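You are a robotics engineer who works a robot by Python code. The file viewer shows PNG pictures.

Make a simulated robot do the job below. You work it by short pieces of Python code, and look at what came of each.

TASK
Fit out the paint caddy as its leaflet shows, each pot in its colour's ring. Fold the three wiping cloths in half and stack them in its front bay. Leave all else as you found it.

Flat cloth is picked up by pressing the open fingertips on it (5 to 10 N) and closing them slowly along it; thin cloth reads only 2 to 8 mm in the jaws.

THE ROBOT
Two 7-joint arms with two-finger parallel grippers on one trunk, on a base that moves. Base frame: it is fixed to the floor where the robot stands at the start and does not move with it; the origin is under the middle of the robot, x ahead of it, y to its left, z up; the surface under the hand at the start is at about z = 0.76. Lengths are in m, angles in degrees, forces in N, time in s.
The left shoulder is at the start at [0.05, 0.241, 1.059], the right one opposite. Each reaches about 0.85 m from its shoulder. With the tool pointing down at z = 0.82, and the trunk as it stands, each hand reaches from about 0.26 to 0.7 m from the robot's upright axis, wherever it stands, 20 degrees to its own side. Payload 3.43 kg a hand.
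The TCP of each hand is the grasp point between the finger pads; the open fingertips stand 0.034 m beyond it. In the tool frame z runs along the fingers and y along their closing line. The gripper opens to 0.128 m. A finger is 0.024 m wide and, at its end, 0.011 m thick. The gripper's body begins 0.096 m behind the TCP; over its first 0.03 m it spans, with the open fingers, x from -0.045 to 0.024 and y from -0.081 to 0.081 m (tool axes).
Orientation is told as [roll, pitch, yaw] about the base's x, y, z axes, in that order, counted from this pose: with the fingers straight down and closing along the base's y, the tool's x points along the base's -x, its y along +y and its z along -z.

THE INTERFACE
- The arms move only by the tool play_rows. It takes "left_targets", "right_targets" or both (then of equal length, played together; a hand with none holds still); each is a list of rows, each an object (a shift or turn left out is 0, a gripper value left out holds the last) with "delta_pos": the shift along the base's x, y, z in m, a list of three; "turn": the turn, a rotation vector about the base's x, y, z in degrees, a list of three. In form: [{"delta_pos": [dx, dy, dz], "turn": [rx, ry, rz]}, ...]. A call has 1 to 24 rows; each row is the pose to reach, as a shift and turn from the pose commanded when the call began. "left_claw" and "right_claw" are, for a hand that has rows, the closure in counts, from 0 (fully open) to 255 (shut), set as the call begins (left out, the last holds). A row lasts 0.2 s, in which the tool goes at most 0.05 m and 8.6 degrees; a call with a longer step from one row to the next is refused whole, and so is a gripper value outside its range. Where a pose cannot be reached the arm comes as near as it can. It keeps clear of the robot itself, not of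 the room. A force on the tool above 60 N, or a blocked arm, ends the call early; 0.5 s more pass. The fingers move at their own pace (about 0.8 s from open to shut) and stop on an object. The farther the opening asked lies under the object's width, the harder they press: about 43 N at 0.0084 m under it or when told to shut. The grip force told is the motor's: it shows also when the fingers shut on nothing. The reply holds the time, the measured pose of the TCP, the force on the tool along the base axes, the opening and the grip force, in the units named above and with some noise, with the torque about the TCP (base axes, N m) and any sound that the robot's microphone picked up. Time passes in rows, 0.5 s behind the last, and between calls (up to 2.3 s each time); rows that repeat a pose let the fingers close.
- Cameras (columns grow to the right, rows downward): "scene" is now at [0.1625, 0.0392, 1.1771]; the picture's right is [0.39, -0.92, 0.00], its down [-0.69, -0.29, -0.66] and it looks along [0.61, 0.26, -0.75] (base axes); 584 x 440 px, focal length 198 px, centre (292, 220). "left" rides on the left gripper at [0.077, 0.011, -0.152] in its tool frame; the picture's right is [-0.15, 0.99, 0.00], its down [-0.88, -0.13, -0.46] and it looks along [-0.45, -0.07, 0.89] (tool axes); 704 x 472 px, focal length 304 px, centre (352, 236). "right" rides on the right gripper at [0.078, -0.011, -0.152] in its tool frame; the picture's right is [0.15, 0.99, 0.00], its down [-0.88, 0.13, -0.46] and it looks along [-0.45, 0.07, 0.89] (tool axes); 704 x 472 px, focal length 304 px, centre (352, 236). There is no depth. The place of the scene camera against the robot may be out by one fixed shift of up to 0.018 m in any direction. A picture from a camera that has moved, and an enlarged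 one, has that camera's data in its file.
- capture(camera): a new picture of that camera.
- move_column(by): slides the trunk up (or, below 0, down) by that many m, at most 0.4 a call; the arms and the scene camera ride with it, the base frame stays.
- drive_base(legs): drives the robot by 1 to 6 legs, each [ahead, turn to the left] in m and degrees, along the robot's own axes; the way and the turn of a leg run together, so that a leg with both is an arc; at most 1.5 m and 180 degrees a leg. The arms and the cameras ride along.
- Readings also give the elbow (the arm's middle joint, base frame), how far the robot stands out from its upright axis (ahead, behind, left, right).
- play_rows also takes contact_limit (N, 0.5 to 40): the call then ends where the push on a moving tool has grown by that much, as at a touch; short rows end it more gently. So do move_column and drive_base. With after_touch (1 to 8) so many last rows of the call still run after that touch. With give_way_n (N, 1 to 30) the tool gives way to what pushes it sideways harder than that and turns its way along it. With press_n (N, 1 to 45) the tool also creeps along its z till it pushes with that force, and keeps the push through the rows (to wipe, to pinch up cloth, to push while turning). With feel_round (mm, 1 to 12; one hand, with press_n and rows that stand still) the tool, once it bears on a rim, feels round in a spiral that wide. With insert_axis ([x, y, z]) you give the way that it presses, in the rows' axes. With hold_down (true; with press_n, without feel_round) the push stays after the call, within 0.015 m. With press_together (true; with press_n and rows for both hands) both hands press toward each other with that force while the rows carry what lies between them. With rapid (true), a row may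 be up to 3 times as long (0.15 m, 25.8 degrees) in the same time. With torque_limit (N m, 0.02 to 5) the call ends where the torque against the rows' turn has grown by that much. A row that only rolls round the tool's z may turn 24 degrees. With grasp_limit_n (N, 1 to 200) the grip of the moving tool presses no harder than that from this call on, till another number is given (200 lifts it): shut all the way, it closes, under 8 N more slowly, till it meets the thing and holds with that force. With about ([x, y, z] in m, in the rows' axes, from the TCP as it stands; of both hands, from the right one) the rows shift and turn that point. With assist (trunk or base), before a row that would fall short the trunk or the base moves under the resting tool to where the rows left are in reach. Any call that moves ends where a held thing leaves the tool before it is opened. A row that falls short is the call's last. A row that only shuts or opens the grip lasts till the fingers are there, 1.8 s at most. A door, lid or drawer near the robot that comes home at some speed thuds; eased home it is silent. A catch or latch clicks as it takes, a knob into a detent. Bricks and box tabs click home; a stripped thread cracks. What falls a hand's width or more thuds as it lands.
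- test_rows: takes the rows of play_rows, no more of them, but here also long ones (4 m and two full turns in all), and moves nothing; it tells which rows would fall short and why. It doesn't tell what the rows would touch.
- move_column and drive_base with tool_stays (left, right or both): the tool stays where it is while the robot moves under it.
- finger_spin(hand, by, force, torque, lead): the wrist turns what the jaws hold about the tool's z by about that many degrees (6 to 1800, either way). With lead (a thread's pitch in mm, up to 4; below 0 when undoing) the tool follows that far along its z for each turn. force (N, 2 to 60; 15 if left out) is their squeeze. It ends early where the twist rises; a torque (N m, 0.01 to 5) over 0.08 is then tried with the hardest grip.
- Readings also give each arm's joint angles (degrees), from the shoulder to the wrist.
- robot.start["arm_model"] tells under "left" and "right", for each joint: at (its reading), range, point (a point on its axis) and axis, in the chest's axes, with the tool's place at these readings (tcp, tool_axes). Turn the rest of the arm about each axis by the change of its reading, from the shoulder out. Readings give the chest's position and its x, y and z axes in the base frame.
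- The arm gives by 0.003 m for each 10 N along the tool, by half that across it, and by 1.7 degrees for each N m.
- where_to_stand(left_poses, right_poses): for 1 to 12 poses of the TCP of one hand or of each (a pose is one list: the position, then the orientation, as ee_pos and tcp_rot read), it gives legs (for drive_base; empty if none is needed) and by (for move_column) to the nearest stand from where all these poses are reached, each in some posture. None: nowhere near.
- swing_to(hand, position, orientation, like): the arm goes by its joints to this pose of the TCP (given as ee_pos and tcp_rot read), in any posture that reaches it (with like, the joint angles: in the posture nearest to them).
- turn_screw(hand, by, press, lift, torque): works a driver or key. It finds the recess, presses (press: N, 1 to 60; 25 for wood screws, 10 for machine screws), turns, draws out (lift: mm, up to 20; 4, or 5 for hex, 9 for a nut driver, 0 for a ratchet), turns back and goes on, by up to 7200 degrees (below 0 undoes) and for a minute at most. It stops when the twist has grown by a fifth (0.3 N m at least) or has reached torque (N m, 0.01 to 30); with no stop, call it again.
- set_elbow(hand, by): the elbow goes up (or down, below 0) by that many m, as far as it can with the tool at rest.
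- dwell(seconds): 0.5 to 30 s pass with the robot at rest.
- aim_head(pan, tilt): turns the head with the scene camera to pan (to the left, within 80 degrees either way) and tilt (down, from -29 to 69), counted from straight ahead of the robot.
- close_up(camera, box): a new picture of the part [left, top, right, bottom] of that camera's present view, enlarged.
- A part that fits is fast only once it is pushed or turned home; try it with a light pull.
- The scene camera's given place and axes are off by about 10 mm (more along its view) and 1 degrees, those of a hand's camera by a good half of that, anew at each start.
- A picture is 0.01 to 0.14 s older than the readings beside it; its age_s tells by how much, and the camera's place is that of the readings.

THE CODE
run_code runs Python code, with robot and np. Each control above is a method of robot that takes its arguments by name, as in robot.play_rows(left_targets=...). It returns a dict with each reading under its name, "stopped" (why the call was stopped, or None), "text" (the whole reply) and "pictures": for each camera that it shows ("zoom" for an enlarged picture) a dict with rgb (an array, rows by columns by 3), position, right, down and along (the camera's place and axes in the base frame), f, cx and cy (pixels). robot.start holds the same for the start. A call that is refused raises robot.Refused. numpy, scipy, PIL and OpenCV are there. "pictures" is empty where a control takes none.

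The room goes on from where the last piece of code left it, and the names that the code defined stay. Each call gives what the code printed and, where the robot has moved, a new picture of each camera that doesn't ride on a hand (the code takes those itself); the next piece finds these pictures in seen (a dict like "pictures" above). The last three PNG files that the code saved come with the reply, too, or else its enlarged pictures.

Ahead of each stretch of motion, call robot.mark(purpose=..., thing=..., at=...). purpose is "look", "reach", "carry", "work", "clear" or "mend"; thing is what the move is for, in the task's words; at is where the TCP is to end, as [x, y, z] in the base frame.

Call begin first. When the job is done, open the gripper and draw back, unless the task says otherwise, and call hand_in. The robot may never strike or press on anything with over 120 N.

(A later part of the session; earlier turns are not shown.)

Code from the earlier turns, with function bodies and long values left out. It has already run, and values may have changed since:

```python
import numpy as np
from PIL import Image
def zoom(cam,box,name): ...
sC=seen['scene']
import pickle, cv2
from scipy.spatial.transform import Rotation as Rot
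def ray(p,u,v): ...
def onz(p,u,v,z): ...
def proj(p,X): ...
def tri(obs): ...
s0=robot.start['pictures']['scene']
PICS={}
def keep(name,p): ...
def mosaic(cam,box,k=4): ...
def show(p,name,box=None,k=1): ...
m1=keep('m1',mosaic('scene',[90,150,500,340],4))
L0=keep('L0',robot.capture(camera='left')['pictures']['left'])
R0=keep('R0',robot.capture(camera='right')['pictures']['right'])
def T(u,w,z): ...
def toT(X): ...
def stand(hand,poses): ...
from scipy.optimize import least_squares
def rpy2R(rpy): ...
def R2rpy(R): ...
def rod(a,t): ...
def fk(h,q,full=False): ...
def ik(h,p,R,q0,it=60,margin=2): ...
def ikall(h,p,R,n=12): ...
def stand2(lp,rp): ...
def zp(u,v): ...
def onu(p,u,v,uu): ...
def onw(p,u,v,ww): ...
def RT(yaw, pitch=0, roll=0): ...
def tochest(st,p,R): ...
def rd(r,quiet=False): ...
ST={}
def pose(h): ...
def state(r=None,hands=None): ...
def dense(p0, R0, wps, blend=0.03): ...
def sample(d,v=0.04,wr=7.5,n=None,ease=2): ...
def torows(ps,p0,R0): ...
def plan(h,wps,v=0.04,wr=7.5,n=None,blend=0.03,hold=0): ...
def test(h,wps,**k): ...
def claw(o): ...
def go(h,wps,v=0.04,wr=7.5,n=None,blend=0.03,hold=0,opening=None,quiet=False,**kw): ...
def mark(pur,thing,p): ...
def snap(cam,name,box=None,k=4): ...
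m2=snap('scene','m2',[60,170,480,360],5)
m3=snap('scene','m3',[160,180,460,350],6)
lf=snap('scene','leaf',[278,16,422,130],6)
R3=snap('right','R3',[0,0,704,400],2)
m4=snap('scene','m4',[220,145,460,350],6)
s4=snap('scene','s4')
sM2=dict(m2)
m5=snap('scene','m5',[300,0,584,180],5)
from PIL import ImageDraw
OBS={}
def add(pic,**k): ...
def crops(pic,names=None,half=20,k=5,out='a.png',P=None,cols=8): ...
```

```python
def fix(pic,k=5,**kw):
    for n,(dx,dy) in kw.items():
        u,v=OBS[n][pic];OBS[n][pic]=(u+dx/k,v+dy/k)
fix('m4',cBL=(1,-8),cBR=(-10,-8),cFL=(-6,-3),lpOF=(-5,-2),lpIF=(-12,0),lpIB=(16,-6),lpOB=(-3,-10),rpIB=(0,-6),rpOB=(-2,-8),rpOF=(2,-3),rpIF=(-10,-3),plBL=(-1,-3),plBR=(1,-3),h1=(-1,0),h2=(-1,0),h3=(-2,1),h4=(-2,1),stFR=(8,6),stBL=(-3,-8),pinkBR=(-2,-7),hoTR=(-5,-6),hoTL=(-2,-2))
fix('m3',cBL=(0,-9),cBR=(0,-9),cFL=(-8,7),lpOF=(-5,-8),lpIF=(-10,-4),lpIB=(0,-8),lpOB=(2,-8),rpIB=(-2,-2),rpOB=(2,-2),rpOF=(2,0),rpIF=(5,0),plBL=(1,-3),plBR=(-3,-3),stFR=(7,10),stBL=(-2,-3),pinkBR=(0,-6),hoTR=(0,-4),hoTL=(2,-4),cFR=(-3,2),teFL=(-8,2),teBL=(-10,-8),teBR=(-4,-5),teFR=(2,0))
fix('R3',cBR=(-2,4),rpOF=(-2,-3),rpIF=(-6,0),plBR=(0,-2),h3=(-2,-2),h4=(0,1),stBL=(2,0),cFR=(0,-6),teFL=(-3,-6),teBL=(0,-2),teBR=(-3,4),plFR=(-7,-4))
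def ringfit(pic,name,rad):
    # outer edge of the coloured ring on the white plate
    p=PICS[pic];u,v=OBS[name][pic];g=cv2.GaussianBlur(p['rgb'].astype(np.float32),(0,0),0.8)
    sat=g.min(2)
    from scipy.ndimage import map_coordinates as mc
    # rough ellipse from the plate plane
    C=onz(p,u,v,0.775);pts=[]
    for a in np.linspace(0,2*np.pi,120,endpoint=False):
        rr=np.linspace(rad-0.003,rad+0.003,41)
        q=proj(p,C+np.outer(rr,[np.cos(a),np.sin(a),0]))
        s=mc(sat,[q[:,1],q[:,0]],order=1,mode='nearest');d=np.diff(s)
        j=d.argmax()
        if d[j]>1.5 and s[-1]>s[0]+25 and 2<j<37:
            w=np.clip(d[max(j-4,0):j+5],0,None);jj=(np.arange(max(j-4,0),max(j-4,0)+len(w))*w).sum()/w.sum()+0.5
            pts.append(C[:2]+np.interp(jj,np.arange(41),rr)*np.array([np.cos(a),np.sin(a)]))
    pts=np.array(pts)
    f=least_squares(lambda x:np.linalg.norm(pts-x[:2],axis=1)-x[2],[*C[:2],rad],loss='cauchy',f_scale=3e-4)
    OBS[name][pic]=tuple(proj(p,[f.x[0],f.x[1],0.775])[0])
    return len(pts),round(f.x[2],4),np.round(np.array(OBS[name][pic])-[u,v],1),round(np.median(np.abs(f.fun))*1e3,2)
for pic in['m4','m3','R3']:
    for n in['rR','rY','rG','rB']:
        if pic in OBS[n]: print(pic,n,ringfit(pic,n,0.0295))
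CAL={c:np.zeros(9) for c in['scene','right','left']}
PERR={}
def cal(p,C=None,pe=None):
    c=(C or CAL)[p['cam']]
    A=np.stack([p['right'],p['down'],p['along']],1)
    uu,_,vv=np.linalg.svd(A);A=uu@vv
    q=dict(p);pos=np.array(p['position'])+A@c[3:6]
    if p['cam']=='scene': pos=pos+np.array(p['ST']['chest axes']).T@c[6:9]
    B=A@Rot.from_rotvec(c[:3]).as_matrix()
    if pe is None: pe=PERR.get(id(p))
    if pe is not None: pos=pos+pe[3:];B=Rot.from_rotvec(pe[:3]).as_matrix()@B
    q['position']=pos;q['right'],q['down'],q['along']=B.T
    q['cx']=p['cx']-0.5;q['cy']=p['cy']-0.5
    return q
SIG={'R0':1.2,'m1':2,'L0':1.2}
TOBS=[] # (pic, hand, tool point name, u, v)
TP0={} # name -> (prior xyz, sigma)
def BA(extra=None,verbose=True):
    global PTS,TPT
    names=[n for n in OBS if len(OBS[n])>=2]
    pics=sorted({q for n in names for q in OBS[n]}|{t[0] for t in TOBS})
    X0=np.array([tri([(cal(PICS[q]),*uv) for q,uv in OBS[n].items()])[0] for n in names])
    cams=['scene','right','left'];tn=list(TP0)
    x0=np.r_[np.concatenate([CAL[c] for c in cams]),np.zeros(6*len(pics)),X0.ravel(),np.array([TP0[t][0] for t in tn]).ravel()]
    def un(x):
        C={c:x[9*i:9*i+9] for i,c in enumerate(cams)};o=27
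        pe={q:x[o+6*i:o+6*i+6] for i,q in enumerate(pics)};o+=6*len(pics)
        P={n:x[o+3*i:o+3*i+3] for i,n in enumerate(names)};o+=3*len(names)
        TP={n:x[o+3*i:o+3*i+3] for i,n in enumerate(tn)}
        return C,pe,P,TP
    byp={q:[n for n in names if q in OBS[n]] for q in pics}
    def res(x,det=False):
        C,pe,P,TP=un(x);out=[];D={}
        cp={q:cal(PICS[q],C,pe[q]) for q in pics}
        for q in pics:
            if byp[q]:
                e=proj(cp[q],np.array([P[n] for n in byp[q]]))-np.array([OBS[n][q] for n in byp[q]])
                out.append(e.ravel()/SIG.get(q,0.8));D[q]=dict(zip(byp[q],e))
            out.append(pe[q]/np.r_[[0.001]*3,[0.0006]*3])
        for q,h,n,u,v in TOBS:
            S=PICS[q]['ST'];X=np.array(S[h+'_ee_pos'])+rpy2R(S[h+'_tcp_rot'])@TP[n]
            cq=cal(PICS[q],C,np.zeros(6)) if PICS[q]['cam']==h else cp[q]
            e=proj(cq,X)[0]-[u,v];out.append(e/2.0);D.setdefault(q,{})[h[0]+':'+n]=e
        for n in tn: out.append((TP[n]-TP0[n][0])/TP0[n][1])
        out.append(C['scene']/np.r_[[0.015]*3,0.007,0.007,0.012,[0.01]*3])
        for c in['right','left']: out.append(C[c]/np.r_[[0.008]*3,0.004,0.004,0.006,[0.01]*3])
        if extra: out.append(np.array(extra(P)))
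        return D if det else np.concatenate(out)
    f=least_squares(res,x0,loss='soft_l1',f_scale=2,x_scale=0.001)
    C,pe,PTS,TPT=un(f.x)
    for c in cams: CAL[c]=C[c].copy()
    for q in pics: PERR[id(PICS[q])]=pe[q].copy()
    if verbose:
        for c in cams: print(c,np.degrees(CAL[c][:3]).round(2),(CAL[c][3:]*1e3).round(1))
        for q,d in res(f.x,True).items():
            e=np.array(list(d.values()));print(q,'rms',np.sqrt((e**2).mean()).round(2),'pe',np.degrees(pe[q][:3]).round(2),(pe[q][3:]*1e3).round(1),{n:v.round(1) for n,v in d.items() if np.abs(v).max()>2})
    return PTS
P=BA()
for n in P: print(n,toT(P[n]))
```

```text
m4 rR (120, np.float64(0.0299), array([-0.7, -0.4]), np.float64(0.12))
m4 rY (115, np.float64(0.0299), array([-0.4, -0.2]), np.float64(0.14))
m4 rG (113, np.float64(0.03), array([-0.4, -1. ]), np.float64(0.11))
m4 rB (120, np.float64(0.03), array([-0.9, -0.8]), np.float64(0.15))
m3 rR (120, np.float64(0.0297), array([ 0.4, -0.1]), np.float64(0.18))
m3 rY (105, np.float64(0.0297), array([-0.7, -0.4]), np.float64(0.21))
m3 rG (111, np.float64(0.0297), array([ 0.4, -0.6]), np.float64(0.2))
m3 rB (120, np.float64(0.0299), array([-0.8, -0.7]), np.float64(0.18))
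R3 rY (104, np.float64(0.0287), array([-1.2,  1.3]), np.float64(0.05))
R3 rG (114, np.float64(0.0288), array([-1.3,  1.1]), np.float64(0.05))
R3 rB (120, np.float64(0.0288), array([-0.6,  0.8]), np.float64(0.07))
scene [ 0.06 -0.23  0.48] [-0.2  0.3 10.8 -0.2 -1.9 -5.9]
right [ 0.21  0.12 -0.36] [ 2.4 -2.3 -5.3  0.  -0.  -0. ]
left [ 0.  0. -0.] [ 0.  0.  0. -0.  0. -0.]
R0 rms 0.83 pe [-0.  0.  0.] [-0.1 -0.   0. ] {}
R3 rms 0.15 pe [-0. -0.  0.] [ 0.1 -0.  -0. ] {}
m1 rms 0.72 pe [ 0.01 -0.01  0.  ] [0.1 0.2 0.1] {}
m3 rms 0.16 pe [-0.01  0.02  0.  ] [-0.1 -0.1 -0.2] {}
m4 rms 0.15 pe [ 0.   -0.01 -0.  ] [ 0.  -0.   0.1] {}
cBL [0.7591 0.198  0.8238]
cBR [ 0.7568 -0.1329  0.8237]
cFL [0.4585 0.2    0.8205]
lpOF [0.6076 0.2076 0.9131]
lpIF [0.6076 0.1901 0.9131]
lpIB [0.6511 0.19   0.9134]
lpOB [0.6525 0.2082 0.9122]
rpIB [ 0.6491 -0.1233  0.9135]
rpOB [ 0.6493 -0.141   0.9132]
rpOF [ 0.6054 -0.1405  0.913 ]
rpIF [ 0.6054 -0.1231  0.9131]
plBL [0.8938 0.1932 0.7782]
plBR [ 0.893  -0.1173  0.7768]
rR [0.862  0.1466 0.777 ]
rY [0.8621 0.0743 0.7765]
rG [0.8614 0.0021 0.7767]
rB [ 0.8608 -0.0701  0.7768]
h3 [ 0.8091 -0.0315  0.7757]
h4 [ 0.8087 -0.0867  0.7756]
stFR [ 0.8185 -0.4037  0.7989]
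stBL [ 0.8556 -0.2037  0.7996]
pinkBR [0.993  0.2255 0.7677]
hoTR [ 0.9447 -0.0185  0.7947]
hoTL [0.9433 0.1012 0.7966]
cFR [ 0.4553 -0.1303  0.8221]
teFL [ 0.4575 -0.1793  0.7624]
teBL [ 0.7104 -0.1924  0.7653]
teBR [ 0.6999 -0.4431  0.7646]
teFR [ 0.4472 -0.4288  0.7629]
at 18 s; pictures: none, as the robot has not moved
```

```python
sC=dict(sC);sC['cam']='scene';sC['ST']=robot.start;PICS['sC']=sC
def tr(**k):
    X,e=tri([(cal(PICS[q]),*uv) for q,uv in k.items()]);return toT(X).round(4),np.round(e,1).tolist()
print('shelf top FL',tr(m5=(189,306),leaf=(30,652),sC=(267.3,251)))
print('shelf bot FL',tr(m5=(184,358),sC=(267.5,255)))
print('bracket L foot',tr(m5=(119,436),sC=(271.5,266.3)))
print('bracket R foot',tr(m5=(718,423),sC=(352.7,263.3)))
for uu in (0.87,0.89): print('shelf bot',toT(onu(cal(m5),184,358,uu)),'R',toT(onu(cal(lf),820,652,uu)))
print('div TL',tr(m4=(206,174),m3=(446,145)),'div TR',tr(m4=(734,161),m3=(865,132),R3=(953,414)))
print('div BR',tr(m4=(717,252),m3=(864,209),R3=(920,382)),'BL',tr(m4=(221,267),m3=(461,222)))
print('blue top',tr(m4=(737,94),m3=(878,87),R3=(1043,449)))
print('green top',tr(m4=(953,197),m3=(1035,153),R3=(854,556)))
print('yellow top',tr(m4=(1124,181),m3=(1170,142),R3=(831,659)))
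print('red top',tr(m4=(1095,93),m3=(1161,85),R3=(925,688)))
print('dab1 top',tr(m4=(1010,229),m3=(1054,164),R3=(762,562)))
show(m4,'a.png',[180,130,780,450],2.5)
show(R3,'b.png',[700,0,1150,500],2.5)
```

```text
shelf top FL (array([ 0.8812, -0.0291,  1.1688]), [[-0.5, -2.6], [-0.6, 10.1], [0.2, -1.2]])
shelf bot FL (array([ 0.8751, -0.0289,  1.1521]), [[0.1, -0.3], [-0.0, 0.0]])
bracket L foot (array([ 1.0897, -0.0435,  1.0623]), [[0.6, -1.6], [-0.1, 0.2]])
bracket R foot (array([ 1.0778, -0.4173,  1.0656]), [[1.5, -2.5], [-0.0, 0.3]])
shelf bot [ 0.87   -0.0277  1.1532] R [ 0.87   -0.456   1.1683]
shelf bot [ 0.89   -0.0323  1.1484] R [ 0.89   -0.4686  1.1645]
div TL (array([0.9545, 0.1976, 0.8403]), [[-0.8, 0.8], [0.6, -0.6]]) div TR (array([ 0.9464, -0.1132,  0.8442]), [[0.1, -0.3], [0.2, 0.1], [0.0, -0.4]])
div BR (array([ 0.9473, -0.1149,  0.7742]), [[-1.2, -0.4], [0.8, 0.0], [-0.4, 0.1]]) BL (array([0.9494, 0.1976, 0.7733]), [[0.0, -0.0], [-0.0, 0.0]])
blue top (array([ 1.0156, -0.1294,  0.8433]), [[-0.0, -0.3], [-0.8, 0.6], [-0.1, 1.1]])
green top (array([ 0.913 , -0.2336,  0.8408]), [[0.9, -2.6], [0.0, 1.5], [-0.2, -0.7]])
yellow top (array([ 0.9208, -0.3351,  0.8417]), [[-0.3, -2.1], [0.2, 1.4], [-0.4, 0.1]])
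red top (array([ 1.0071, -0.3539,  0.842 ]), [[1.2, -0.8], [-0.5, 0.6], [0.1, -0.2]])
dab1 top (array([ 0.8382, -0.2253,  0.8787]), [[-0.2, -2.0], [-0.9, 2.0], [-0.3, 1.2]])
at 18 s; pictures: a.png, b.png
```

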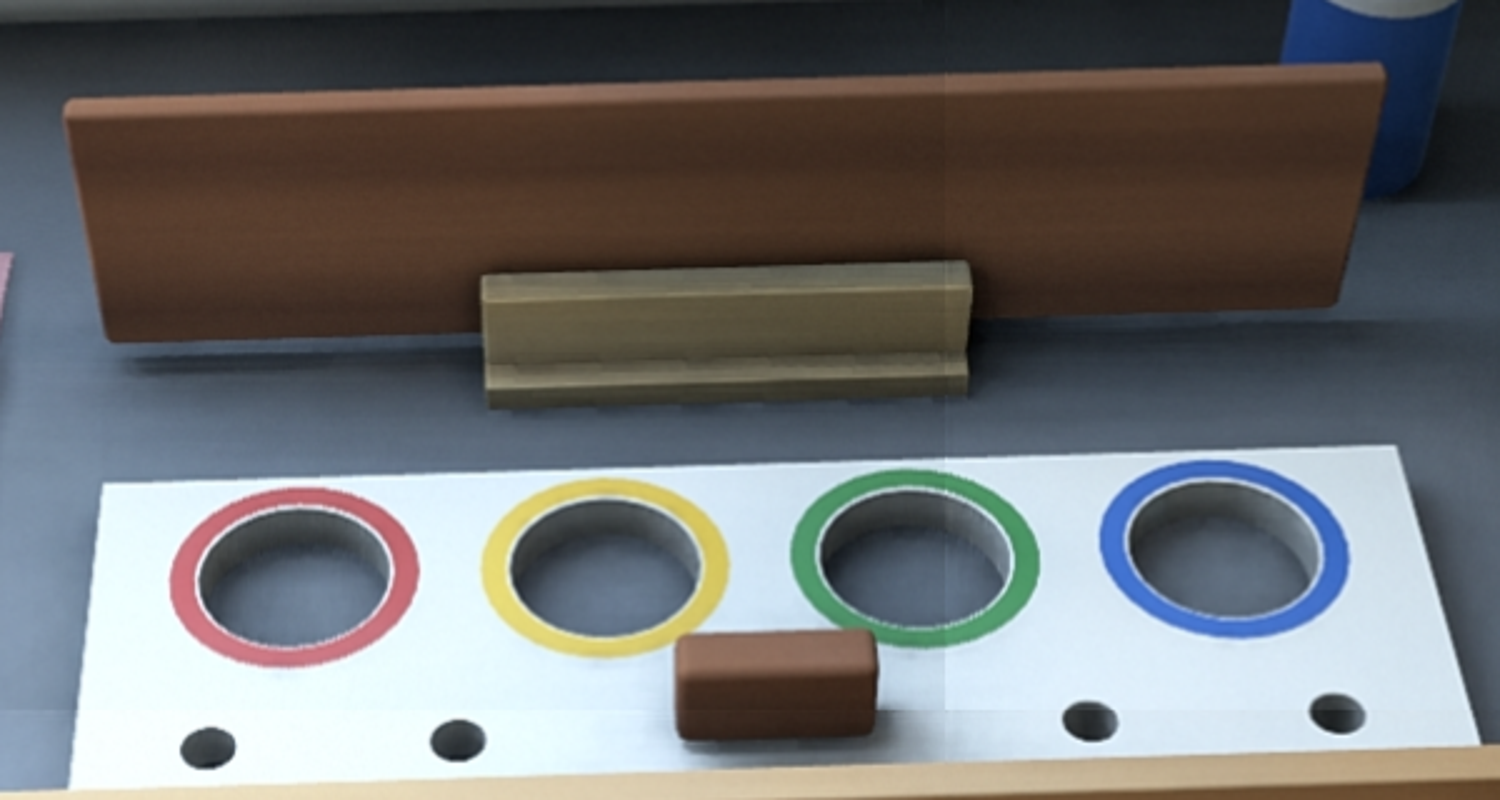

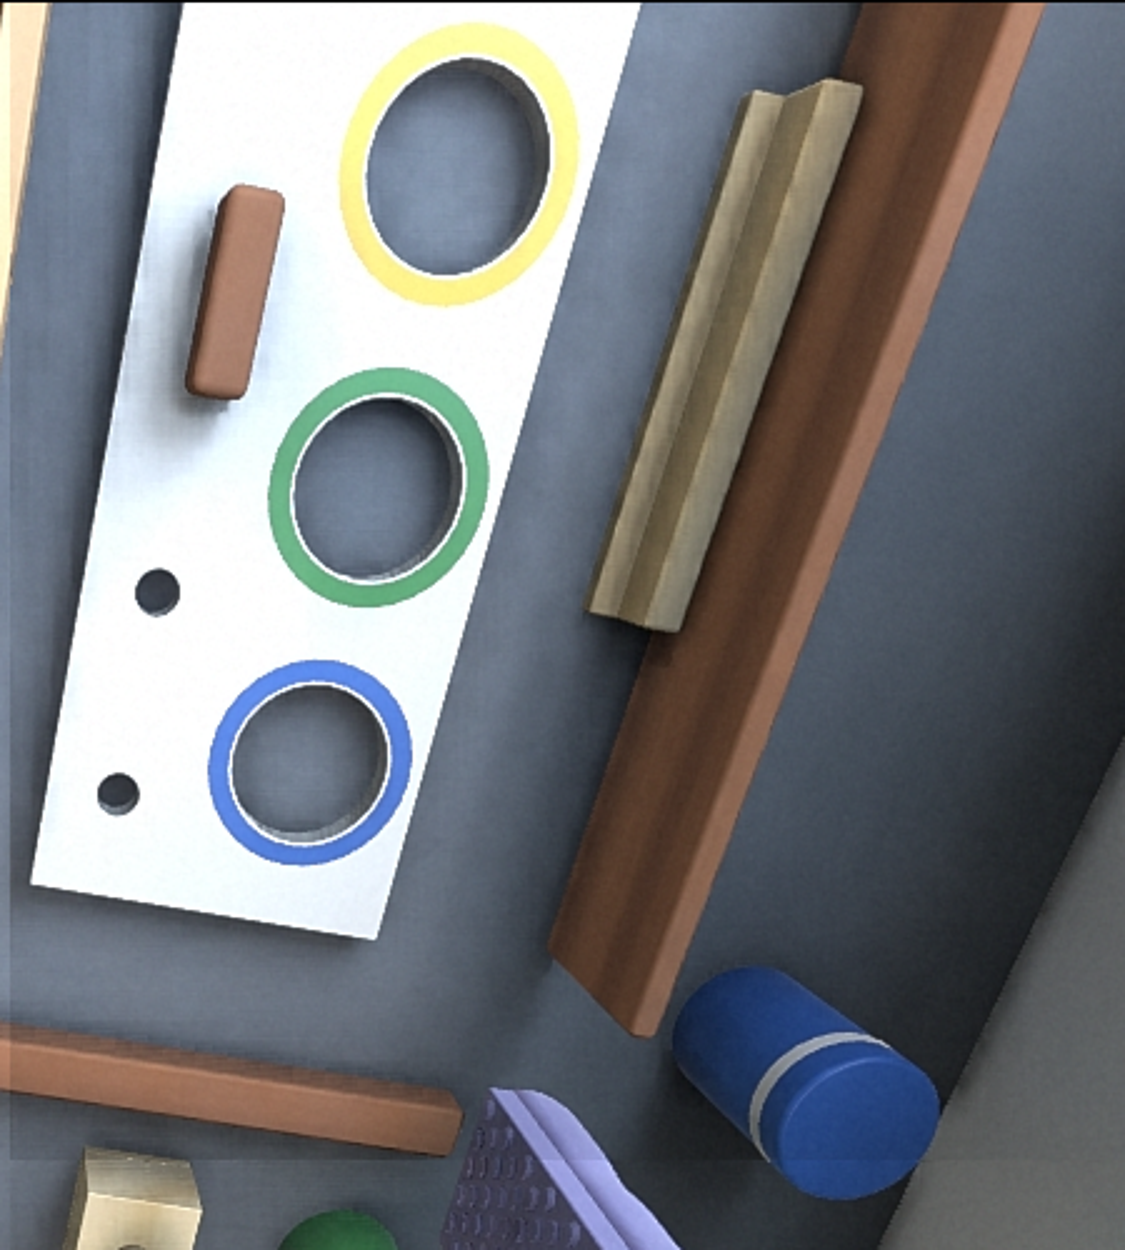

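```python
s0=dict(s0);s0['cam']='scene';s0['ST']=robot.start;PICS['s0']=s0
print('sill bot FR',tr(m5=(40,641),s0=(313.5,80.5),sC=(260,295.5)))
print('sill top BR',tr(m5=(36,562),s0=(313.5,66),sC=(259,285)))
print('wall', toT(onz(cal(m4),1159,113,0.765)), toT(onz(cal(m3),136,143,0.765)))
def chest():
    return np.array(ST['chest position']),np.array(ST['chest axes']).T
def armpts(h,q):
    pc,Rc=chest();P,R,pts,axs=fk(h,q,True)
    return pc+pts@Rc.T,pc+Rc@P,Rc@R
def boxd(X,lo,hi):
    X=toT(X);return np.linalg.norm(np.maximum(np.maximum(np.array(lo)-X,X-np.array(hi)),0),axis=-1)
SHELF=([0.873,-0.465,1.15],[1.1,-0.027,1.6])
def clear(h,q):
    pts,P,R=armpts(h,q);t=np.linspace(0,1,30)[:,None]
    fa=pts[3]+(pts[5]-pts[3])*t;ua=pts[1]+(pts[3]-pts[1])*t
    return round(float(boxd(np.r_[fa,ua],*SHELF).min()),3),toT(pts[3]).round(3),toT(pts[5]).round(3)
def follow(h,ps,q=None,show_=True):
    q=np.array(ST[h+'_joint angles']) if q is None else q;pc,Rc=chest();worst=(9,)
    for i,(p,R) in enumerate(ps):
        q,e=ik(h,Rc.T@(p-pc),Rc.T@R,q);c=clear(h,q)
        if c[0]<worst[0]: worst=c+(i,)
        if e>1e-3: print('  short at',i,round(e,4),q.round())
    if show_: print('end q',q.round(),'elbow',c[1],'wrist',c[2],'least axis-to-shelf',worst)
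    return q
for tilt in (0,8,12,16):
    Rd=RT(-90,tilt)
    print(tilt,toT(Rd[:,2]))
    q=follow('right',plan('right',[(T(0.80,0.07,0.93),Rd),(T(0.953,0.042,0.893),Rd),(T(0.953,0.042,0.835),Rd)]))
```

```text
sill bot FR (array([1.0343, 0.0051, 0.9587]), [[1.5, 1.6], [-0.4, 0.5], [0.1, -0.7]])
sill top BR (array([1.0569, 0.0088, 0.9973]), [[-0.2, 5.8], [-0.4, 0.4], [0.4, -1.1]])
wall [ 1.0922 -0.4672  0.765 ] [1.0993 0.5061 0.765 ]
0 [ 0.  0. -1.]
end q [ 82.  48. -96.  49. -86.  77. -49.] elbow [ 0.718 -0.134  1.136] wrist [0.953 0.042 1.071] least axis-to-shelf (0.015, array([ 0.717, -0.151,  1.16 ]), array([0.945, 0.044, 1.125]), 8)
8 [-0.     -0.1392 -0.9903]
end q [ 82.  42. -97.  43. -91.  82. -48.] elbow [ 0.718 -0.102  1.134] wrist [0.953 0.075 1.069] least axis-to-shelf (0.033, array([ 0.72 , -0.12 ,  1.159]), array([0.944, 0.076, 1.122]), 8)
12 [-0.     -0.2079 -0.9781]
end q [ 82.  39. -98.  40. -93.  85. -48.] elbow [ 0.717 -0.084  1.132] wrist [0.953 0.091 1.066] least axis-to-shelf (0.045, array([ 0.72 , -0.104,  1.159]), array([0.944, 0.093, 1.12 ]), 8)
16 [-0.     -0.2756 -0.9613]
end q [ 82.  35. -99.  35. -95.  87. -49.] elbow [ 0.715 -0.064  1.129] wrist [0.953 0.107 1.062] least axis-to-shelf (0.057, array([ 0.72 , -0.087,  1.157]), array([0.944, 0.109, 1.116]), 8)
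at 18 s; pictures: none, as the robot has not moved
```

```python
m6=snap('scene','m6',[200,80,330,150],6)
R3b=snap('right','R3b',[620,60,704,190],6)
show(m6,'a.png',k=1.5);show(R3b,'b.png')
show(s0,'c.png',[260,50,330,95],10)
```

```text
at 18 s; pictures: a.png, b.png, c.png
```

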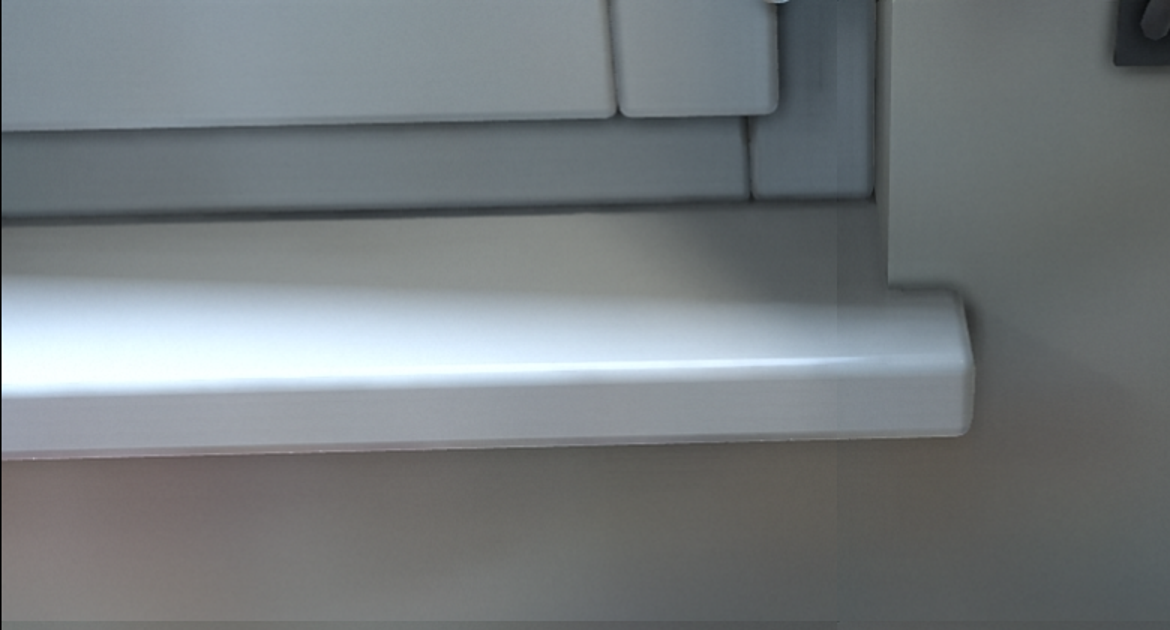

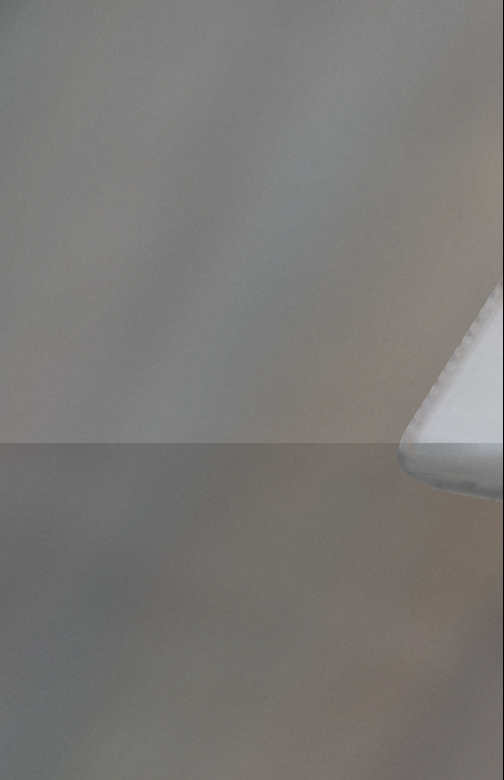

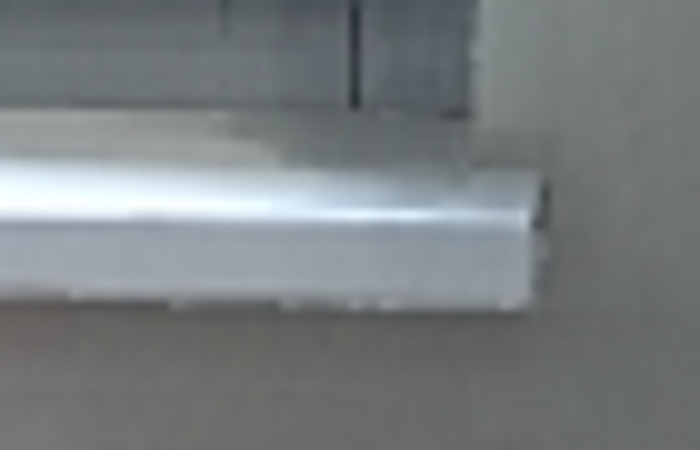

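```python
print('sill bot FR',tr(m6=(970/1.5,438/1.5),R3b=(393,468),s0=(260+53.3-0.5,50+31-0.5)))
print('sill top FR',toT(onu(cal(m6),975/1.5,362/1.5,1.02)))
# gripper body corners in tool frame from head pictures m5 and m2
def toolray(pic,h,u,v):
    S=PICS[pic]['ST'];p=np.array(S[h+'_ee_pos']);R=rpy2R(S[h+'_tcp_rot'])
    o,d=ray(cal(PICS[pic]),u,v);return R.T@(o-p),R.T@d
def tooltri(h,**k):
    A=np.zeros((3,3));b=np.zeros(3);rs=[toolray(q,h,*uv) for q,uv in k.items()]
    for o,d in rs:
        M=np.eye(3)-np.outer(d,d);A+=M;b+=M@o
    X=np.linalg.solve(A,b);return X.round(4),[round(float(np.linalg.norm(np.cross(X-o,d))),4) for o,d in rs]
def toolon(pic,h,u,v,ax,val):
    o,d=toolray(pic,h,u,v);return (o+d*(val-o[ax])/d[ax]).round(4)
print('rail bottom corner -y',tooltri('right',m5=(374,481),m2=(1200+801,190)))
print('rail bottom corner +y',tooltri('right',m5=(272,356),m2=(1200+202,126)))
print('screws',tooltri('right',m5=(370,434),m2=(1961,151),R3=(198,695)),tooltri('right',m5=(347,407),m2=(1837,138),R3=(433,721)),tooltri('right',m5=(299,353),m2=(1558,109),R3=(958,781)))
print('white body',toolon('m5','right',410,285,0,0.022),toolon('m5','right',589,285,1,-0.072),toolon('m5','right',552,400,1,-0.072))
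print('camera box',toolon('m5','right',127,90,1,-0.011),toolon('m5','right',185,186,1,-0.03),toolon('m5','right',235,30,1,-0.03))
print('tips',toolon('m5','right',303,857,2,0.034),toolon('m5','right',362,857,2,0.034),toolon('m5','right',229,681,2,0.034),toolon('m5','right',278,679,2,0.034))
print('step',toolon('m5','right',340,766,0,0.012),toolon('m5','right',410,545,0,0.012))
```

```text
sill bot FR (array([1.0375, 0.0068, 0.9585]), [[-0.3, -3.0], [-9.4, 3.2], [-0.1, 0.3]])
sill top FR [1.02   0.0082 0.992 ]
rail bottom corner -y (array([ 0.0241, -0.0671, -0.0982]), [0.0022, 0.0022])
rail bottom corner +y (array([ 0.0234,  0.0633, -0.0985]), [0.0026, 0.0026])
screws (array([ 0.0241, -0.056 , -0.1077]), [0.0015, 0.0031, 0.0016]) (array([ 0.0239, -0.0314, -0.1079]), [0.0017, 0.0031, 0.0015]) (array([ 0.0237,  0.0286, -0.1082]), [0.0017, 0.0032, 0.0015])
white body [ 0.022  -0.0519 -0.1438] [-0.0177 -0.072  -0.1469] [-0.0196 -0.072  -0.1213]
camera box [ 0.0993 -0.011  -0.1794] [ 0.0839 -0.03   -0.1621] [ 0.076  -0.03   -0.1914]
tips [ 0.0106 -0.0712  0.034 ] [-0.013  -0.0724  0.034 ] [0.0094 0.0726 0.034 ] [-0.0153  0.0733  0.034 ]
step [ 0.012  -0.081  -0.0128] [ 0.012  -0.0805 -0.087 ]
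at 18 s; pictures: none, as the robot has not moved
```

```python
mark('reach','divider',T(0.953,0.042,0.838))
r=go('right',[(T(0.76,0.0,1.01),None),(T(0.765,0.10,0.96),RT(-90,2))],blend=0.06)
print(toT(ST['right_elbow']),ST['chest position'])
R4=snap('right','R4',[0,0,704,400],3)
m7=snap('scene','m7',[220,100,460,350],6)
show(R4,'a.png',k=2/3);show(m7,'b.png')
```

```text
right T [0.7653 0.1005 0.96  ] rpyT [  0.1  -2.2 -90.1] F [-3.2  0.7 -0.1] M [-0.38 -0.65  0.49] open 0.1281 grip 0.0 q [ 96.  58. -93. 101. -87.  93.  -7.]
  >> right joints allow a turn about the tool's z of: [180.0, -160.0]
[ 0.7106 -0.1857  1.188 ] [0.1951, 0.1049, 1.1693]
at 19 s; pictures: scene, a.png, b.png
```

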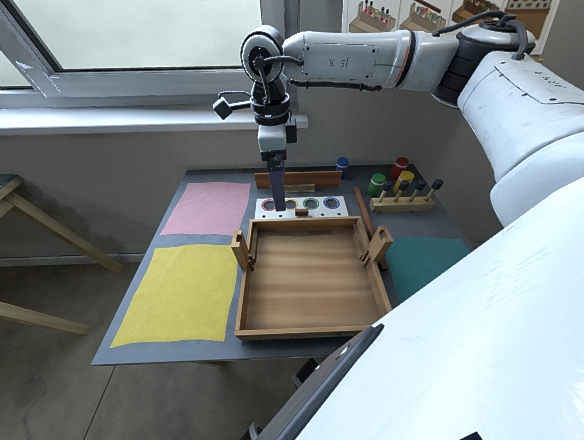

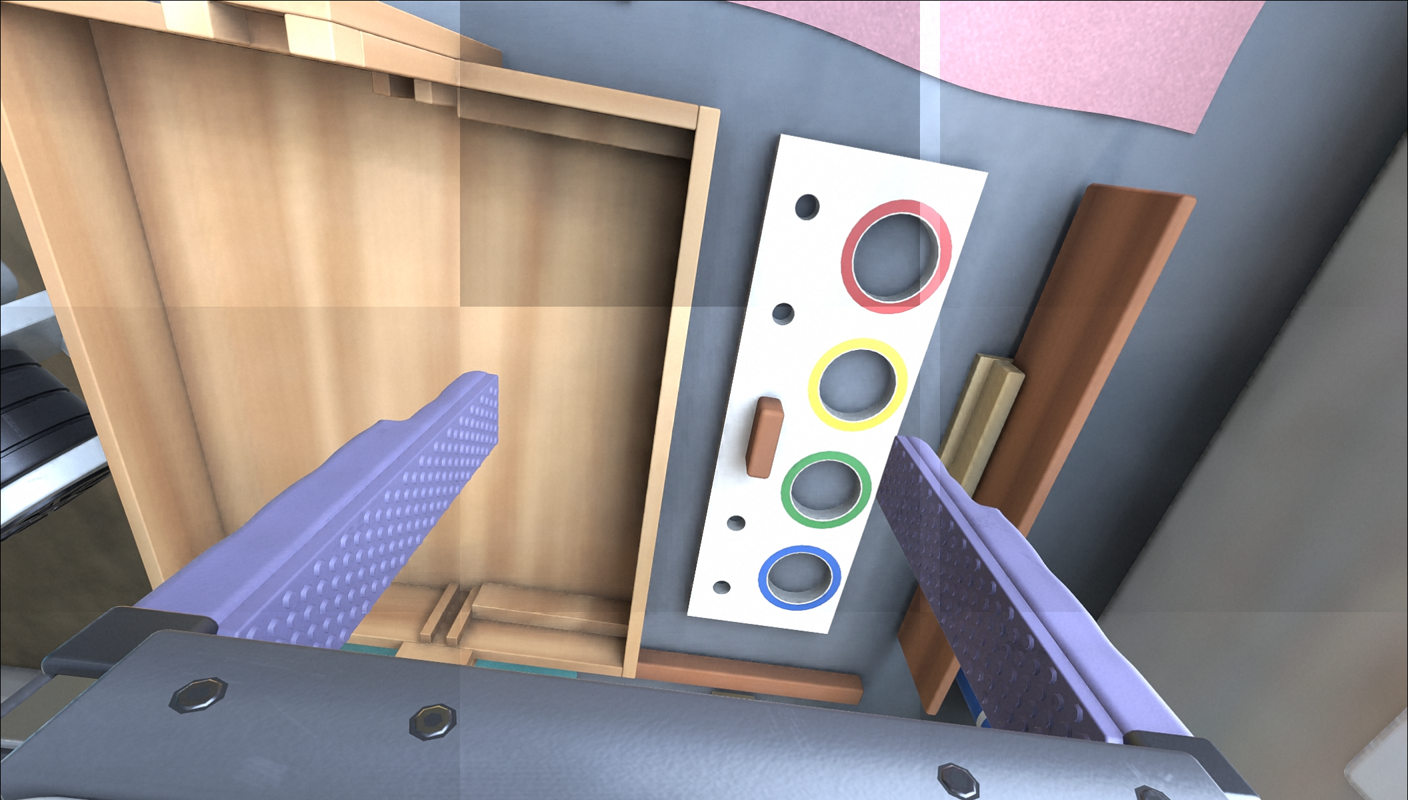

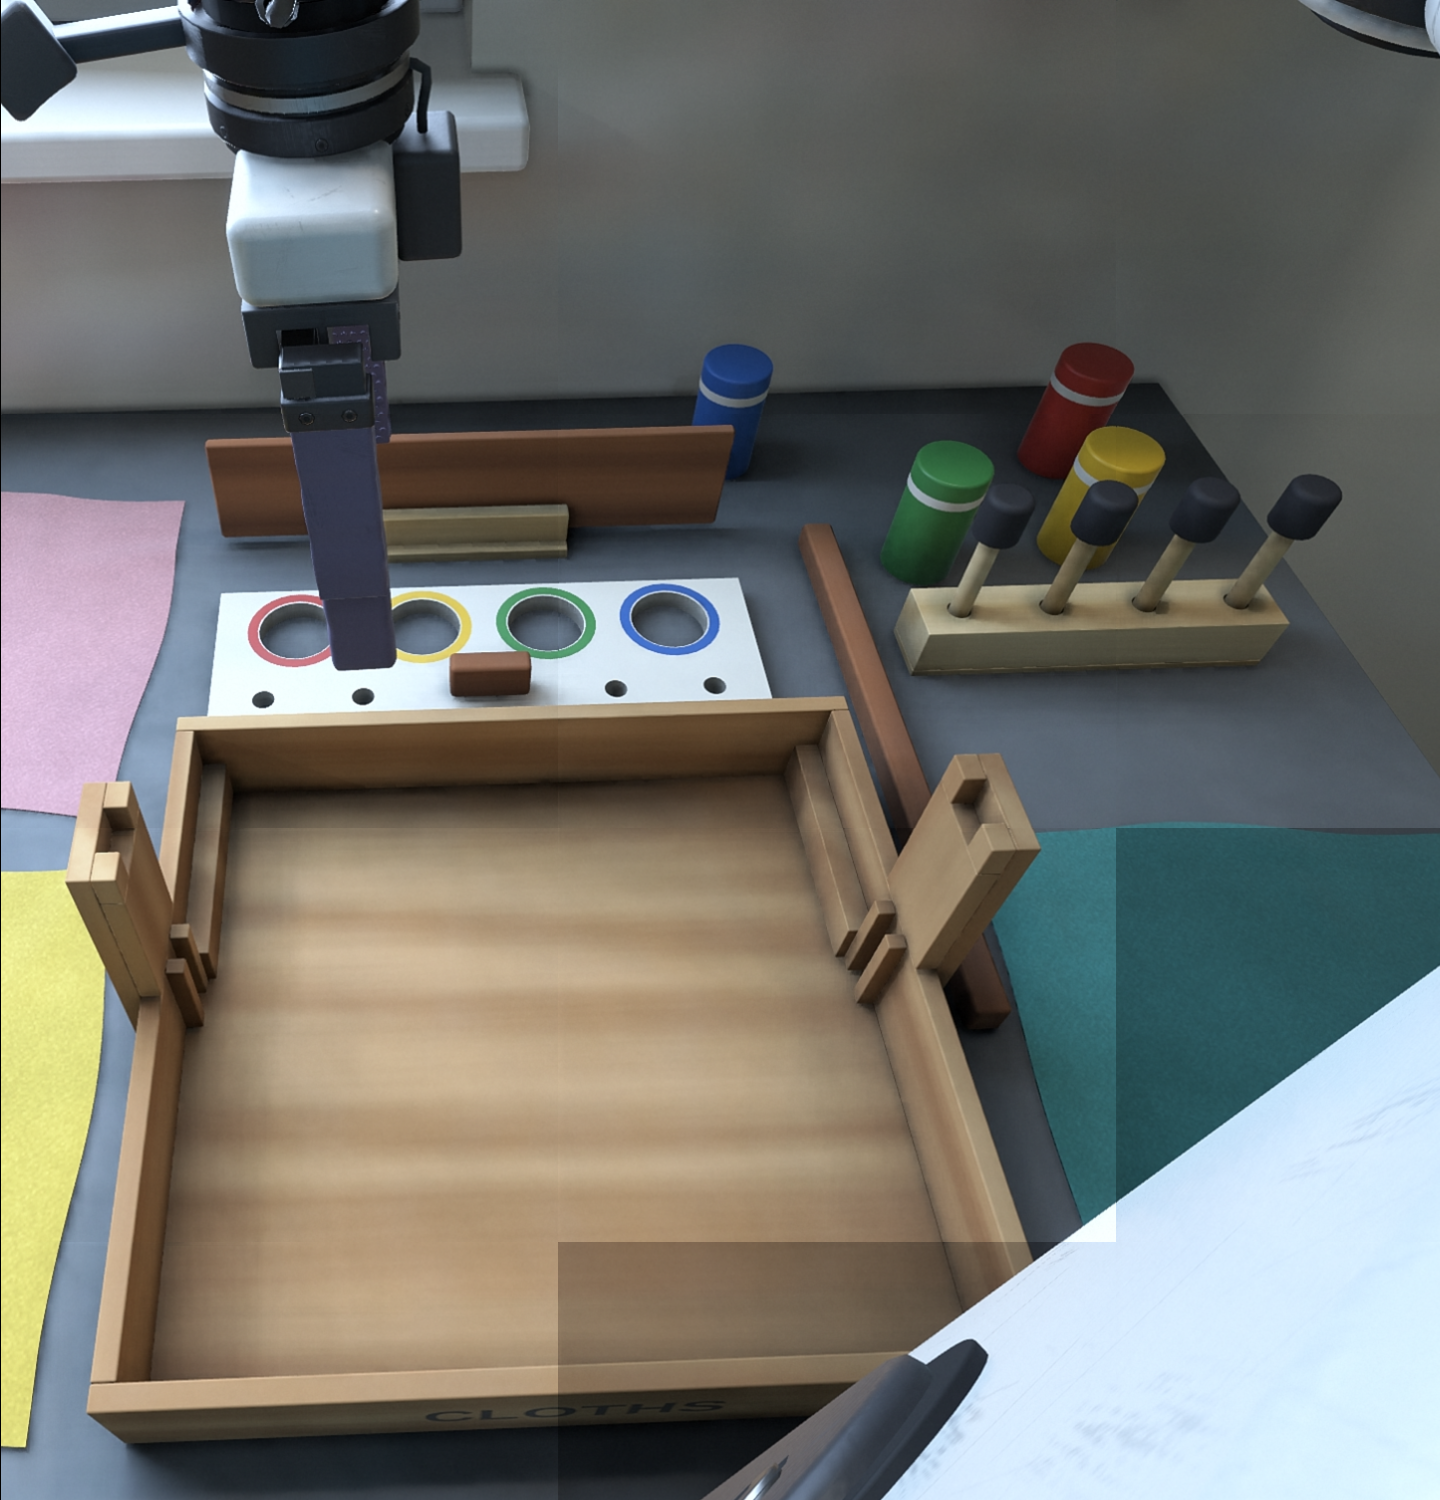

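```python
def panel(items,out='a.png',S=520,cols=3,grid=10):
    n=len(items);im=Image.new('RGB',(cols*S,((n+cols-1)//cols)*S))
    for i,(pic,u,v,half) in enumerate(items):
        p=PICS[pic];u0,v0=int(u-half),int(v-half);k=S/(2*half)
        c=Image.fromarray(p['rgb']).crop((u0,v0,u0+2*half,v0+2*half)).resize((S,S),Image.BICUBIC)
        a=np.asarray(c).astype(float);lo,hi=np.percentile(a,[0.3,99.7]);c=Image.fromarray((np.clip((a-lo)/(hi-lo+1),0,1)**0.8*255).astype(np.uint8))
        d=ImageDraw.Draw(c);d.text((30,30),f'{pic} o=({u0},{v0}) k={k:.2f}',fill=(255,0,255));d.rectangle([0,0,S-1,S-1],outline=(0,0,0))
        im.paste(c,((i%cols)*S,(i//cols)*S));PAN[i]=(pic,u0,v0,k,(i%cols)*S,(i//cols)*S)
    im.save(out)
PAN={}
def pc_(i,x,y):
    pic,u0,v0,k,ox,oy=PAN[i];return (u0+(x-ox)/k-0.5,v0+(y-oy)/k-0.5)
def padd(i,**kw):
    add(PAN[i][0],**{n:pc_(i,*xy) for n,xy in kw.items()})
panel([('m4',186,690,52),('m3',370,505,52),('R4',610,130,65),('m4',878,675,52),('R3',478,330,32),('R4',670,925,65)])
k=1.5
add('R4',**{n:(u*k+0.25,v*k+0.25) for n,(u,v) in dict(cBL=(719.5,109),cBR=(635,677),plBL=(988,172),plBR=(827,633),plFR=(687,615),plFL=(781,134),rR=(896,256),rY=(858,384),rG=(826,490),rB=(800,578),h1=(807,207),h2=(783,313),h3=(736,523),h4=(721,587),pinkBR=(1194,133),lpIB=(365,66)).items()})
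for n in['rR','rY','rG','rB']: print(ringfit('R4',n,0.029))
crops('R4',out='b.png')
```

```text
(120, np.float64(0.0288), array([-0.8,  4.3]), np.float64(0.04))
(120, np.float64(0.0288), array([-1.3,  3.2]), np.float64(0.05))
(120, np.float64(0.0289), array([-0.7,  1.2]), np.float64(0.05))
(120, np.float64(0.0289), array([-1.3,  0.8]), np.float64(0.08))
at 19 s; pictures: a.png, b.png
```

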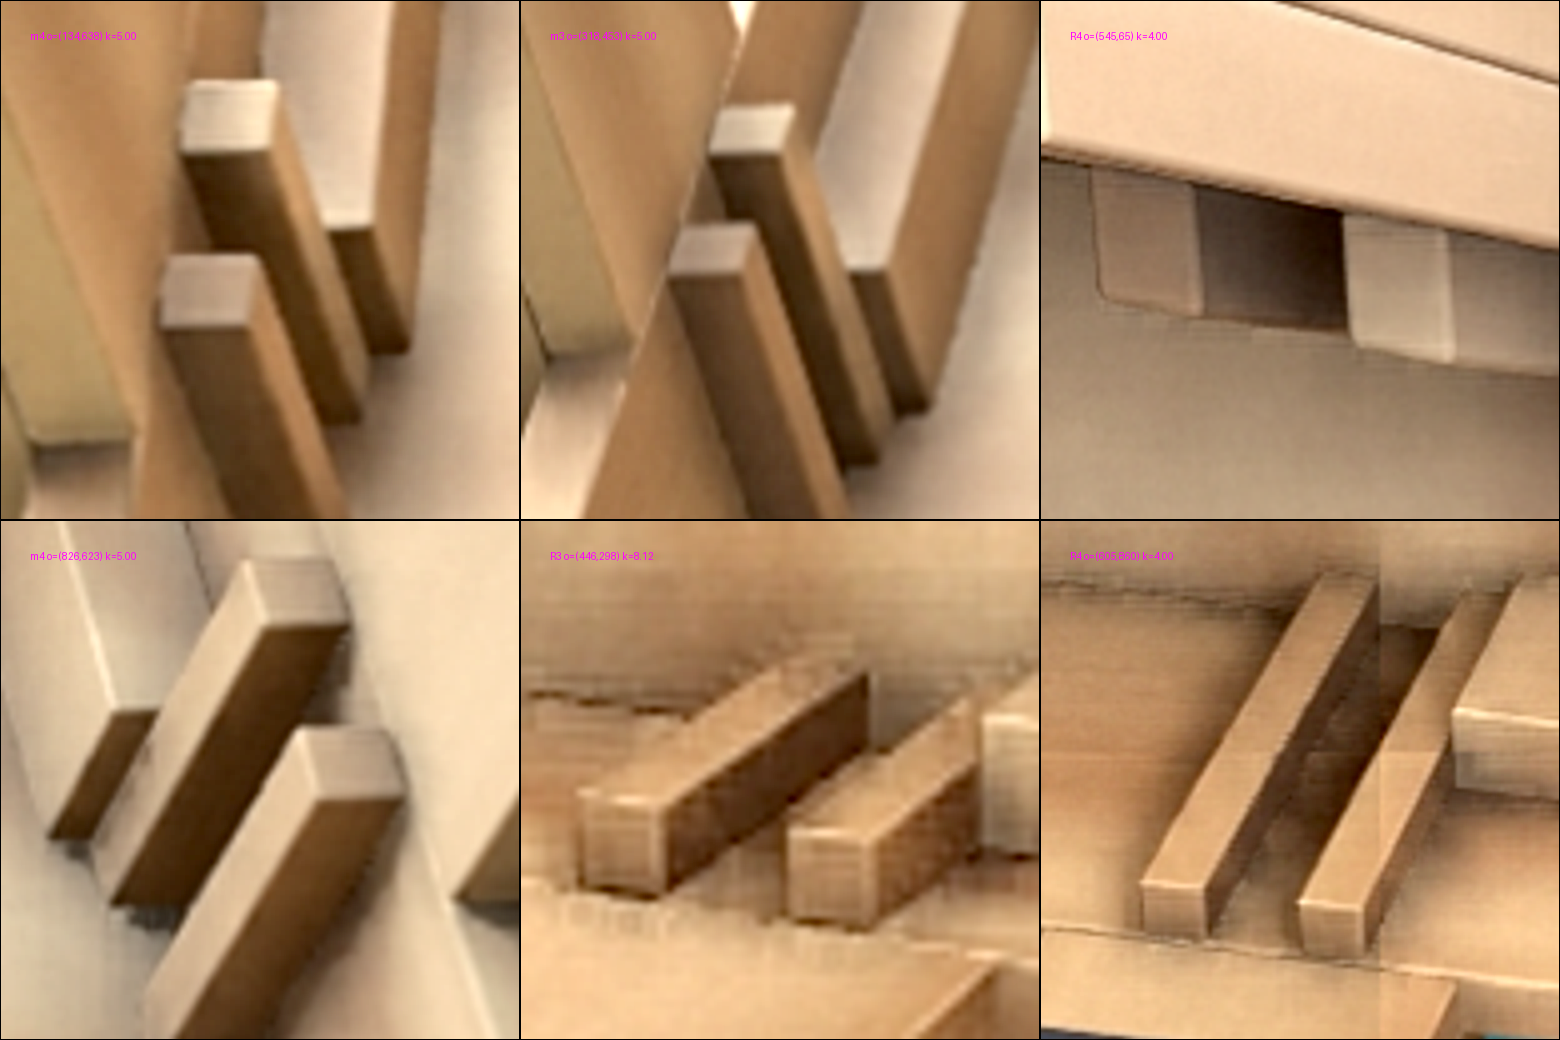

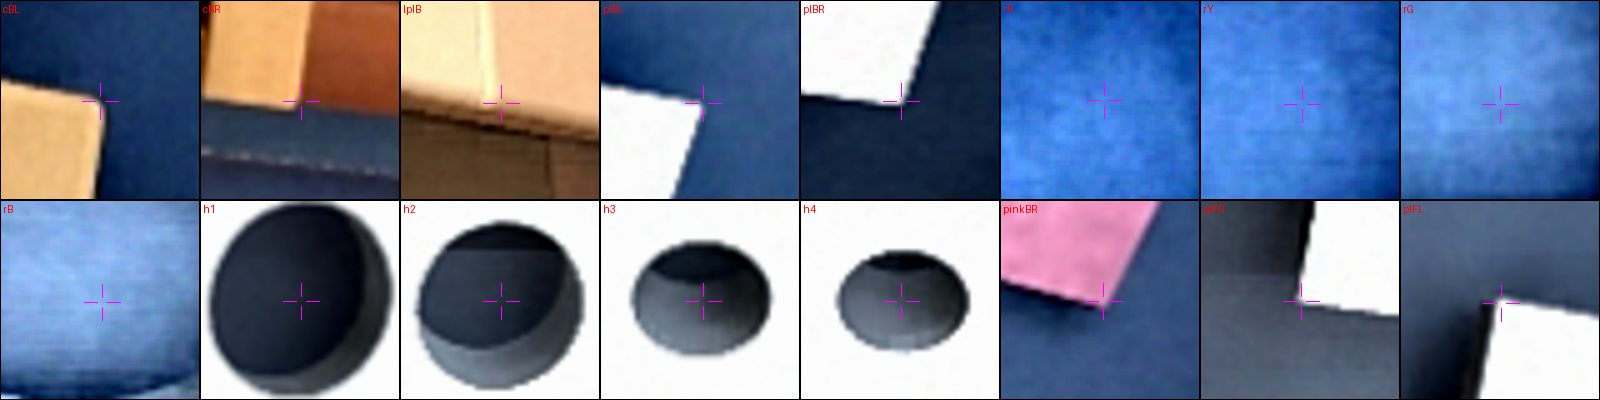

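```python
padd(0,lbB=(279,80),lbF=(271,151),lfB=(258,254),lfF=(249,326),llF=(372,226))
padd(1,lbB=(795,103),lbF=(783,152),lfB=(755,222),lfF=(742,273),llF=(886,269))
padd(2,lfF=(1098,300),lfB=(1203,318),lbF=(1351,346),lbB=(1456,364))
padd(3,rbB=(243,560),rbF=(263,628),rfB=(296,728),rfF=(316,800),rlF=(111,712))
padd(4,rfF=(580,795),rfB=(664,806),rbF=(789,828),rbB=(875,840),rlF=(981,716))
padd(5,rfF=(1142,883),rfB=(1206,889),rbF=(1299,902),rbB=(1363,908),rlF=(1454,710))
fix('R4',cBL=(4,-2),cBR=(-3,8),lpIB=(-2,6),plBR=(2,2),h1=(-2,2),h2=(-1,5),h3=(-1,-2),h4=(2,0),pinkBR=(0,8),plFR=(-3,-2),plFL=(-4,-5))
panel([('m5',360,420,40),('m5',291,343,40),('m2',1961,151,26),('m2',1837,138,26),('m2',1558,109,26),('m2',1451,98,26),('R4',297,1043,65),('R4',650,1082,65),('R4',1437,1165,65),('m1',1451,198,26),('m1',1127,164,26),('m1',1042,156,26)],S=390,cols=4)
panel2=dict(PAN)
```

```text
at 19 s; pictures: a.png
```

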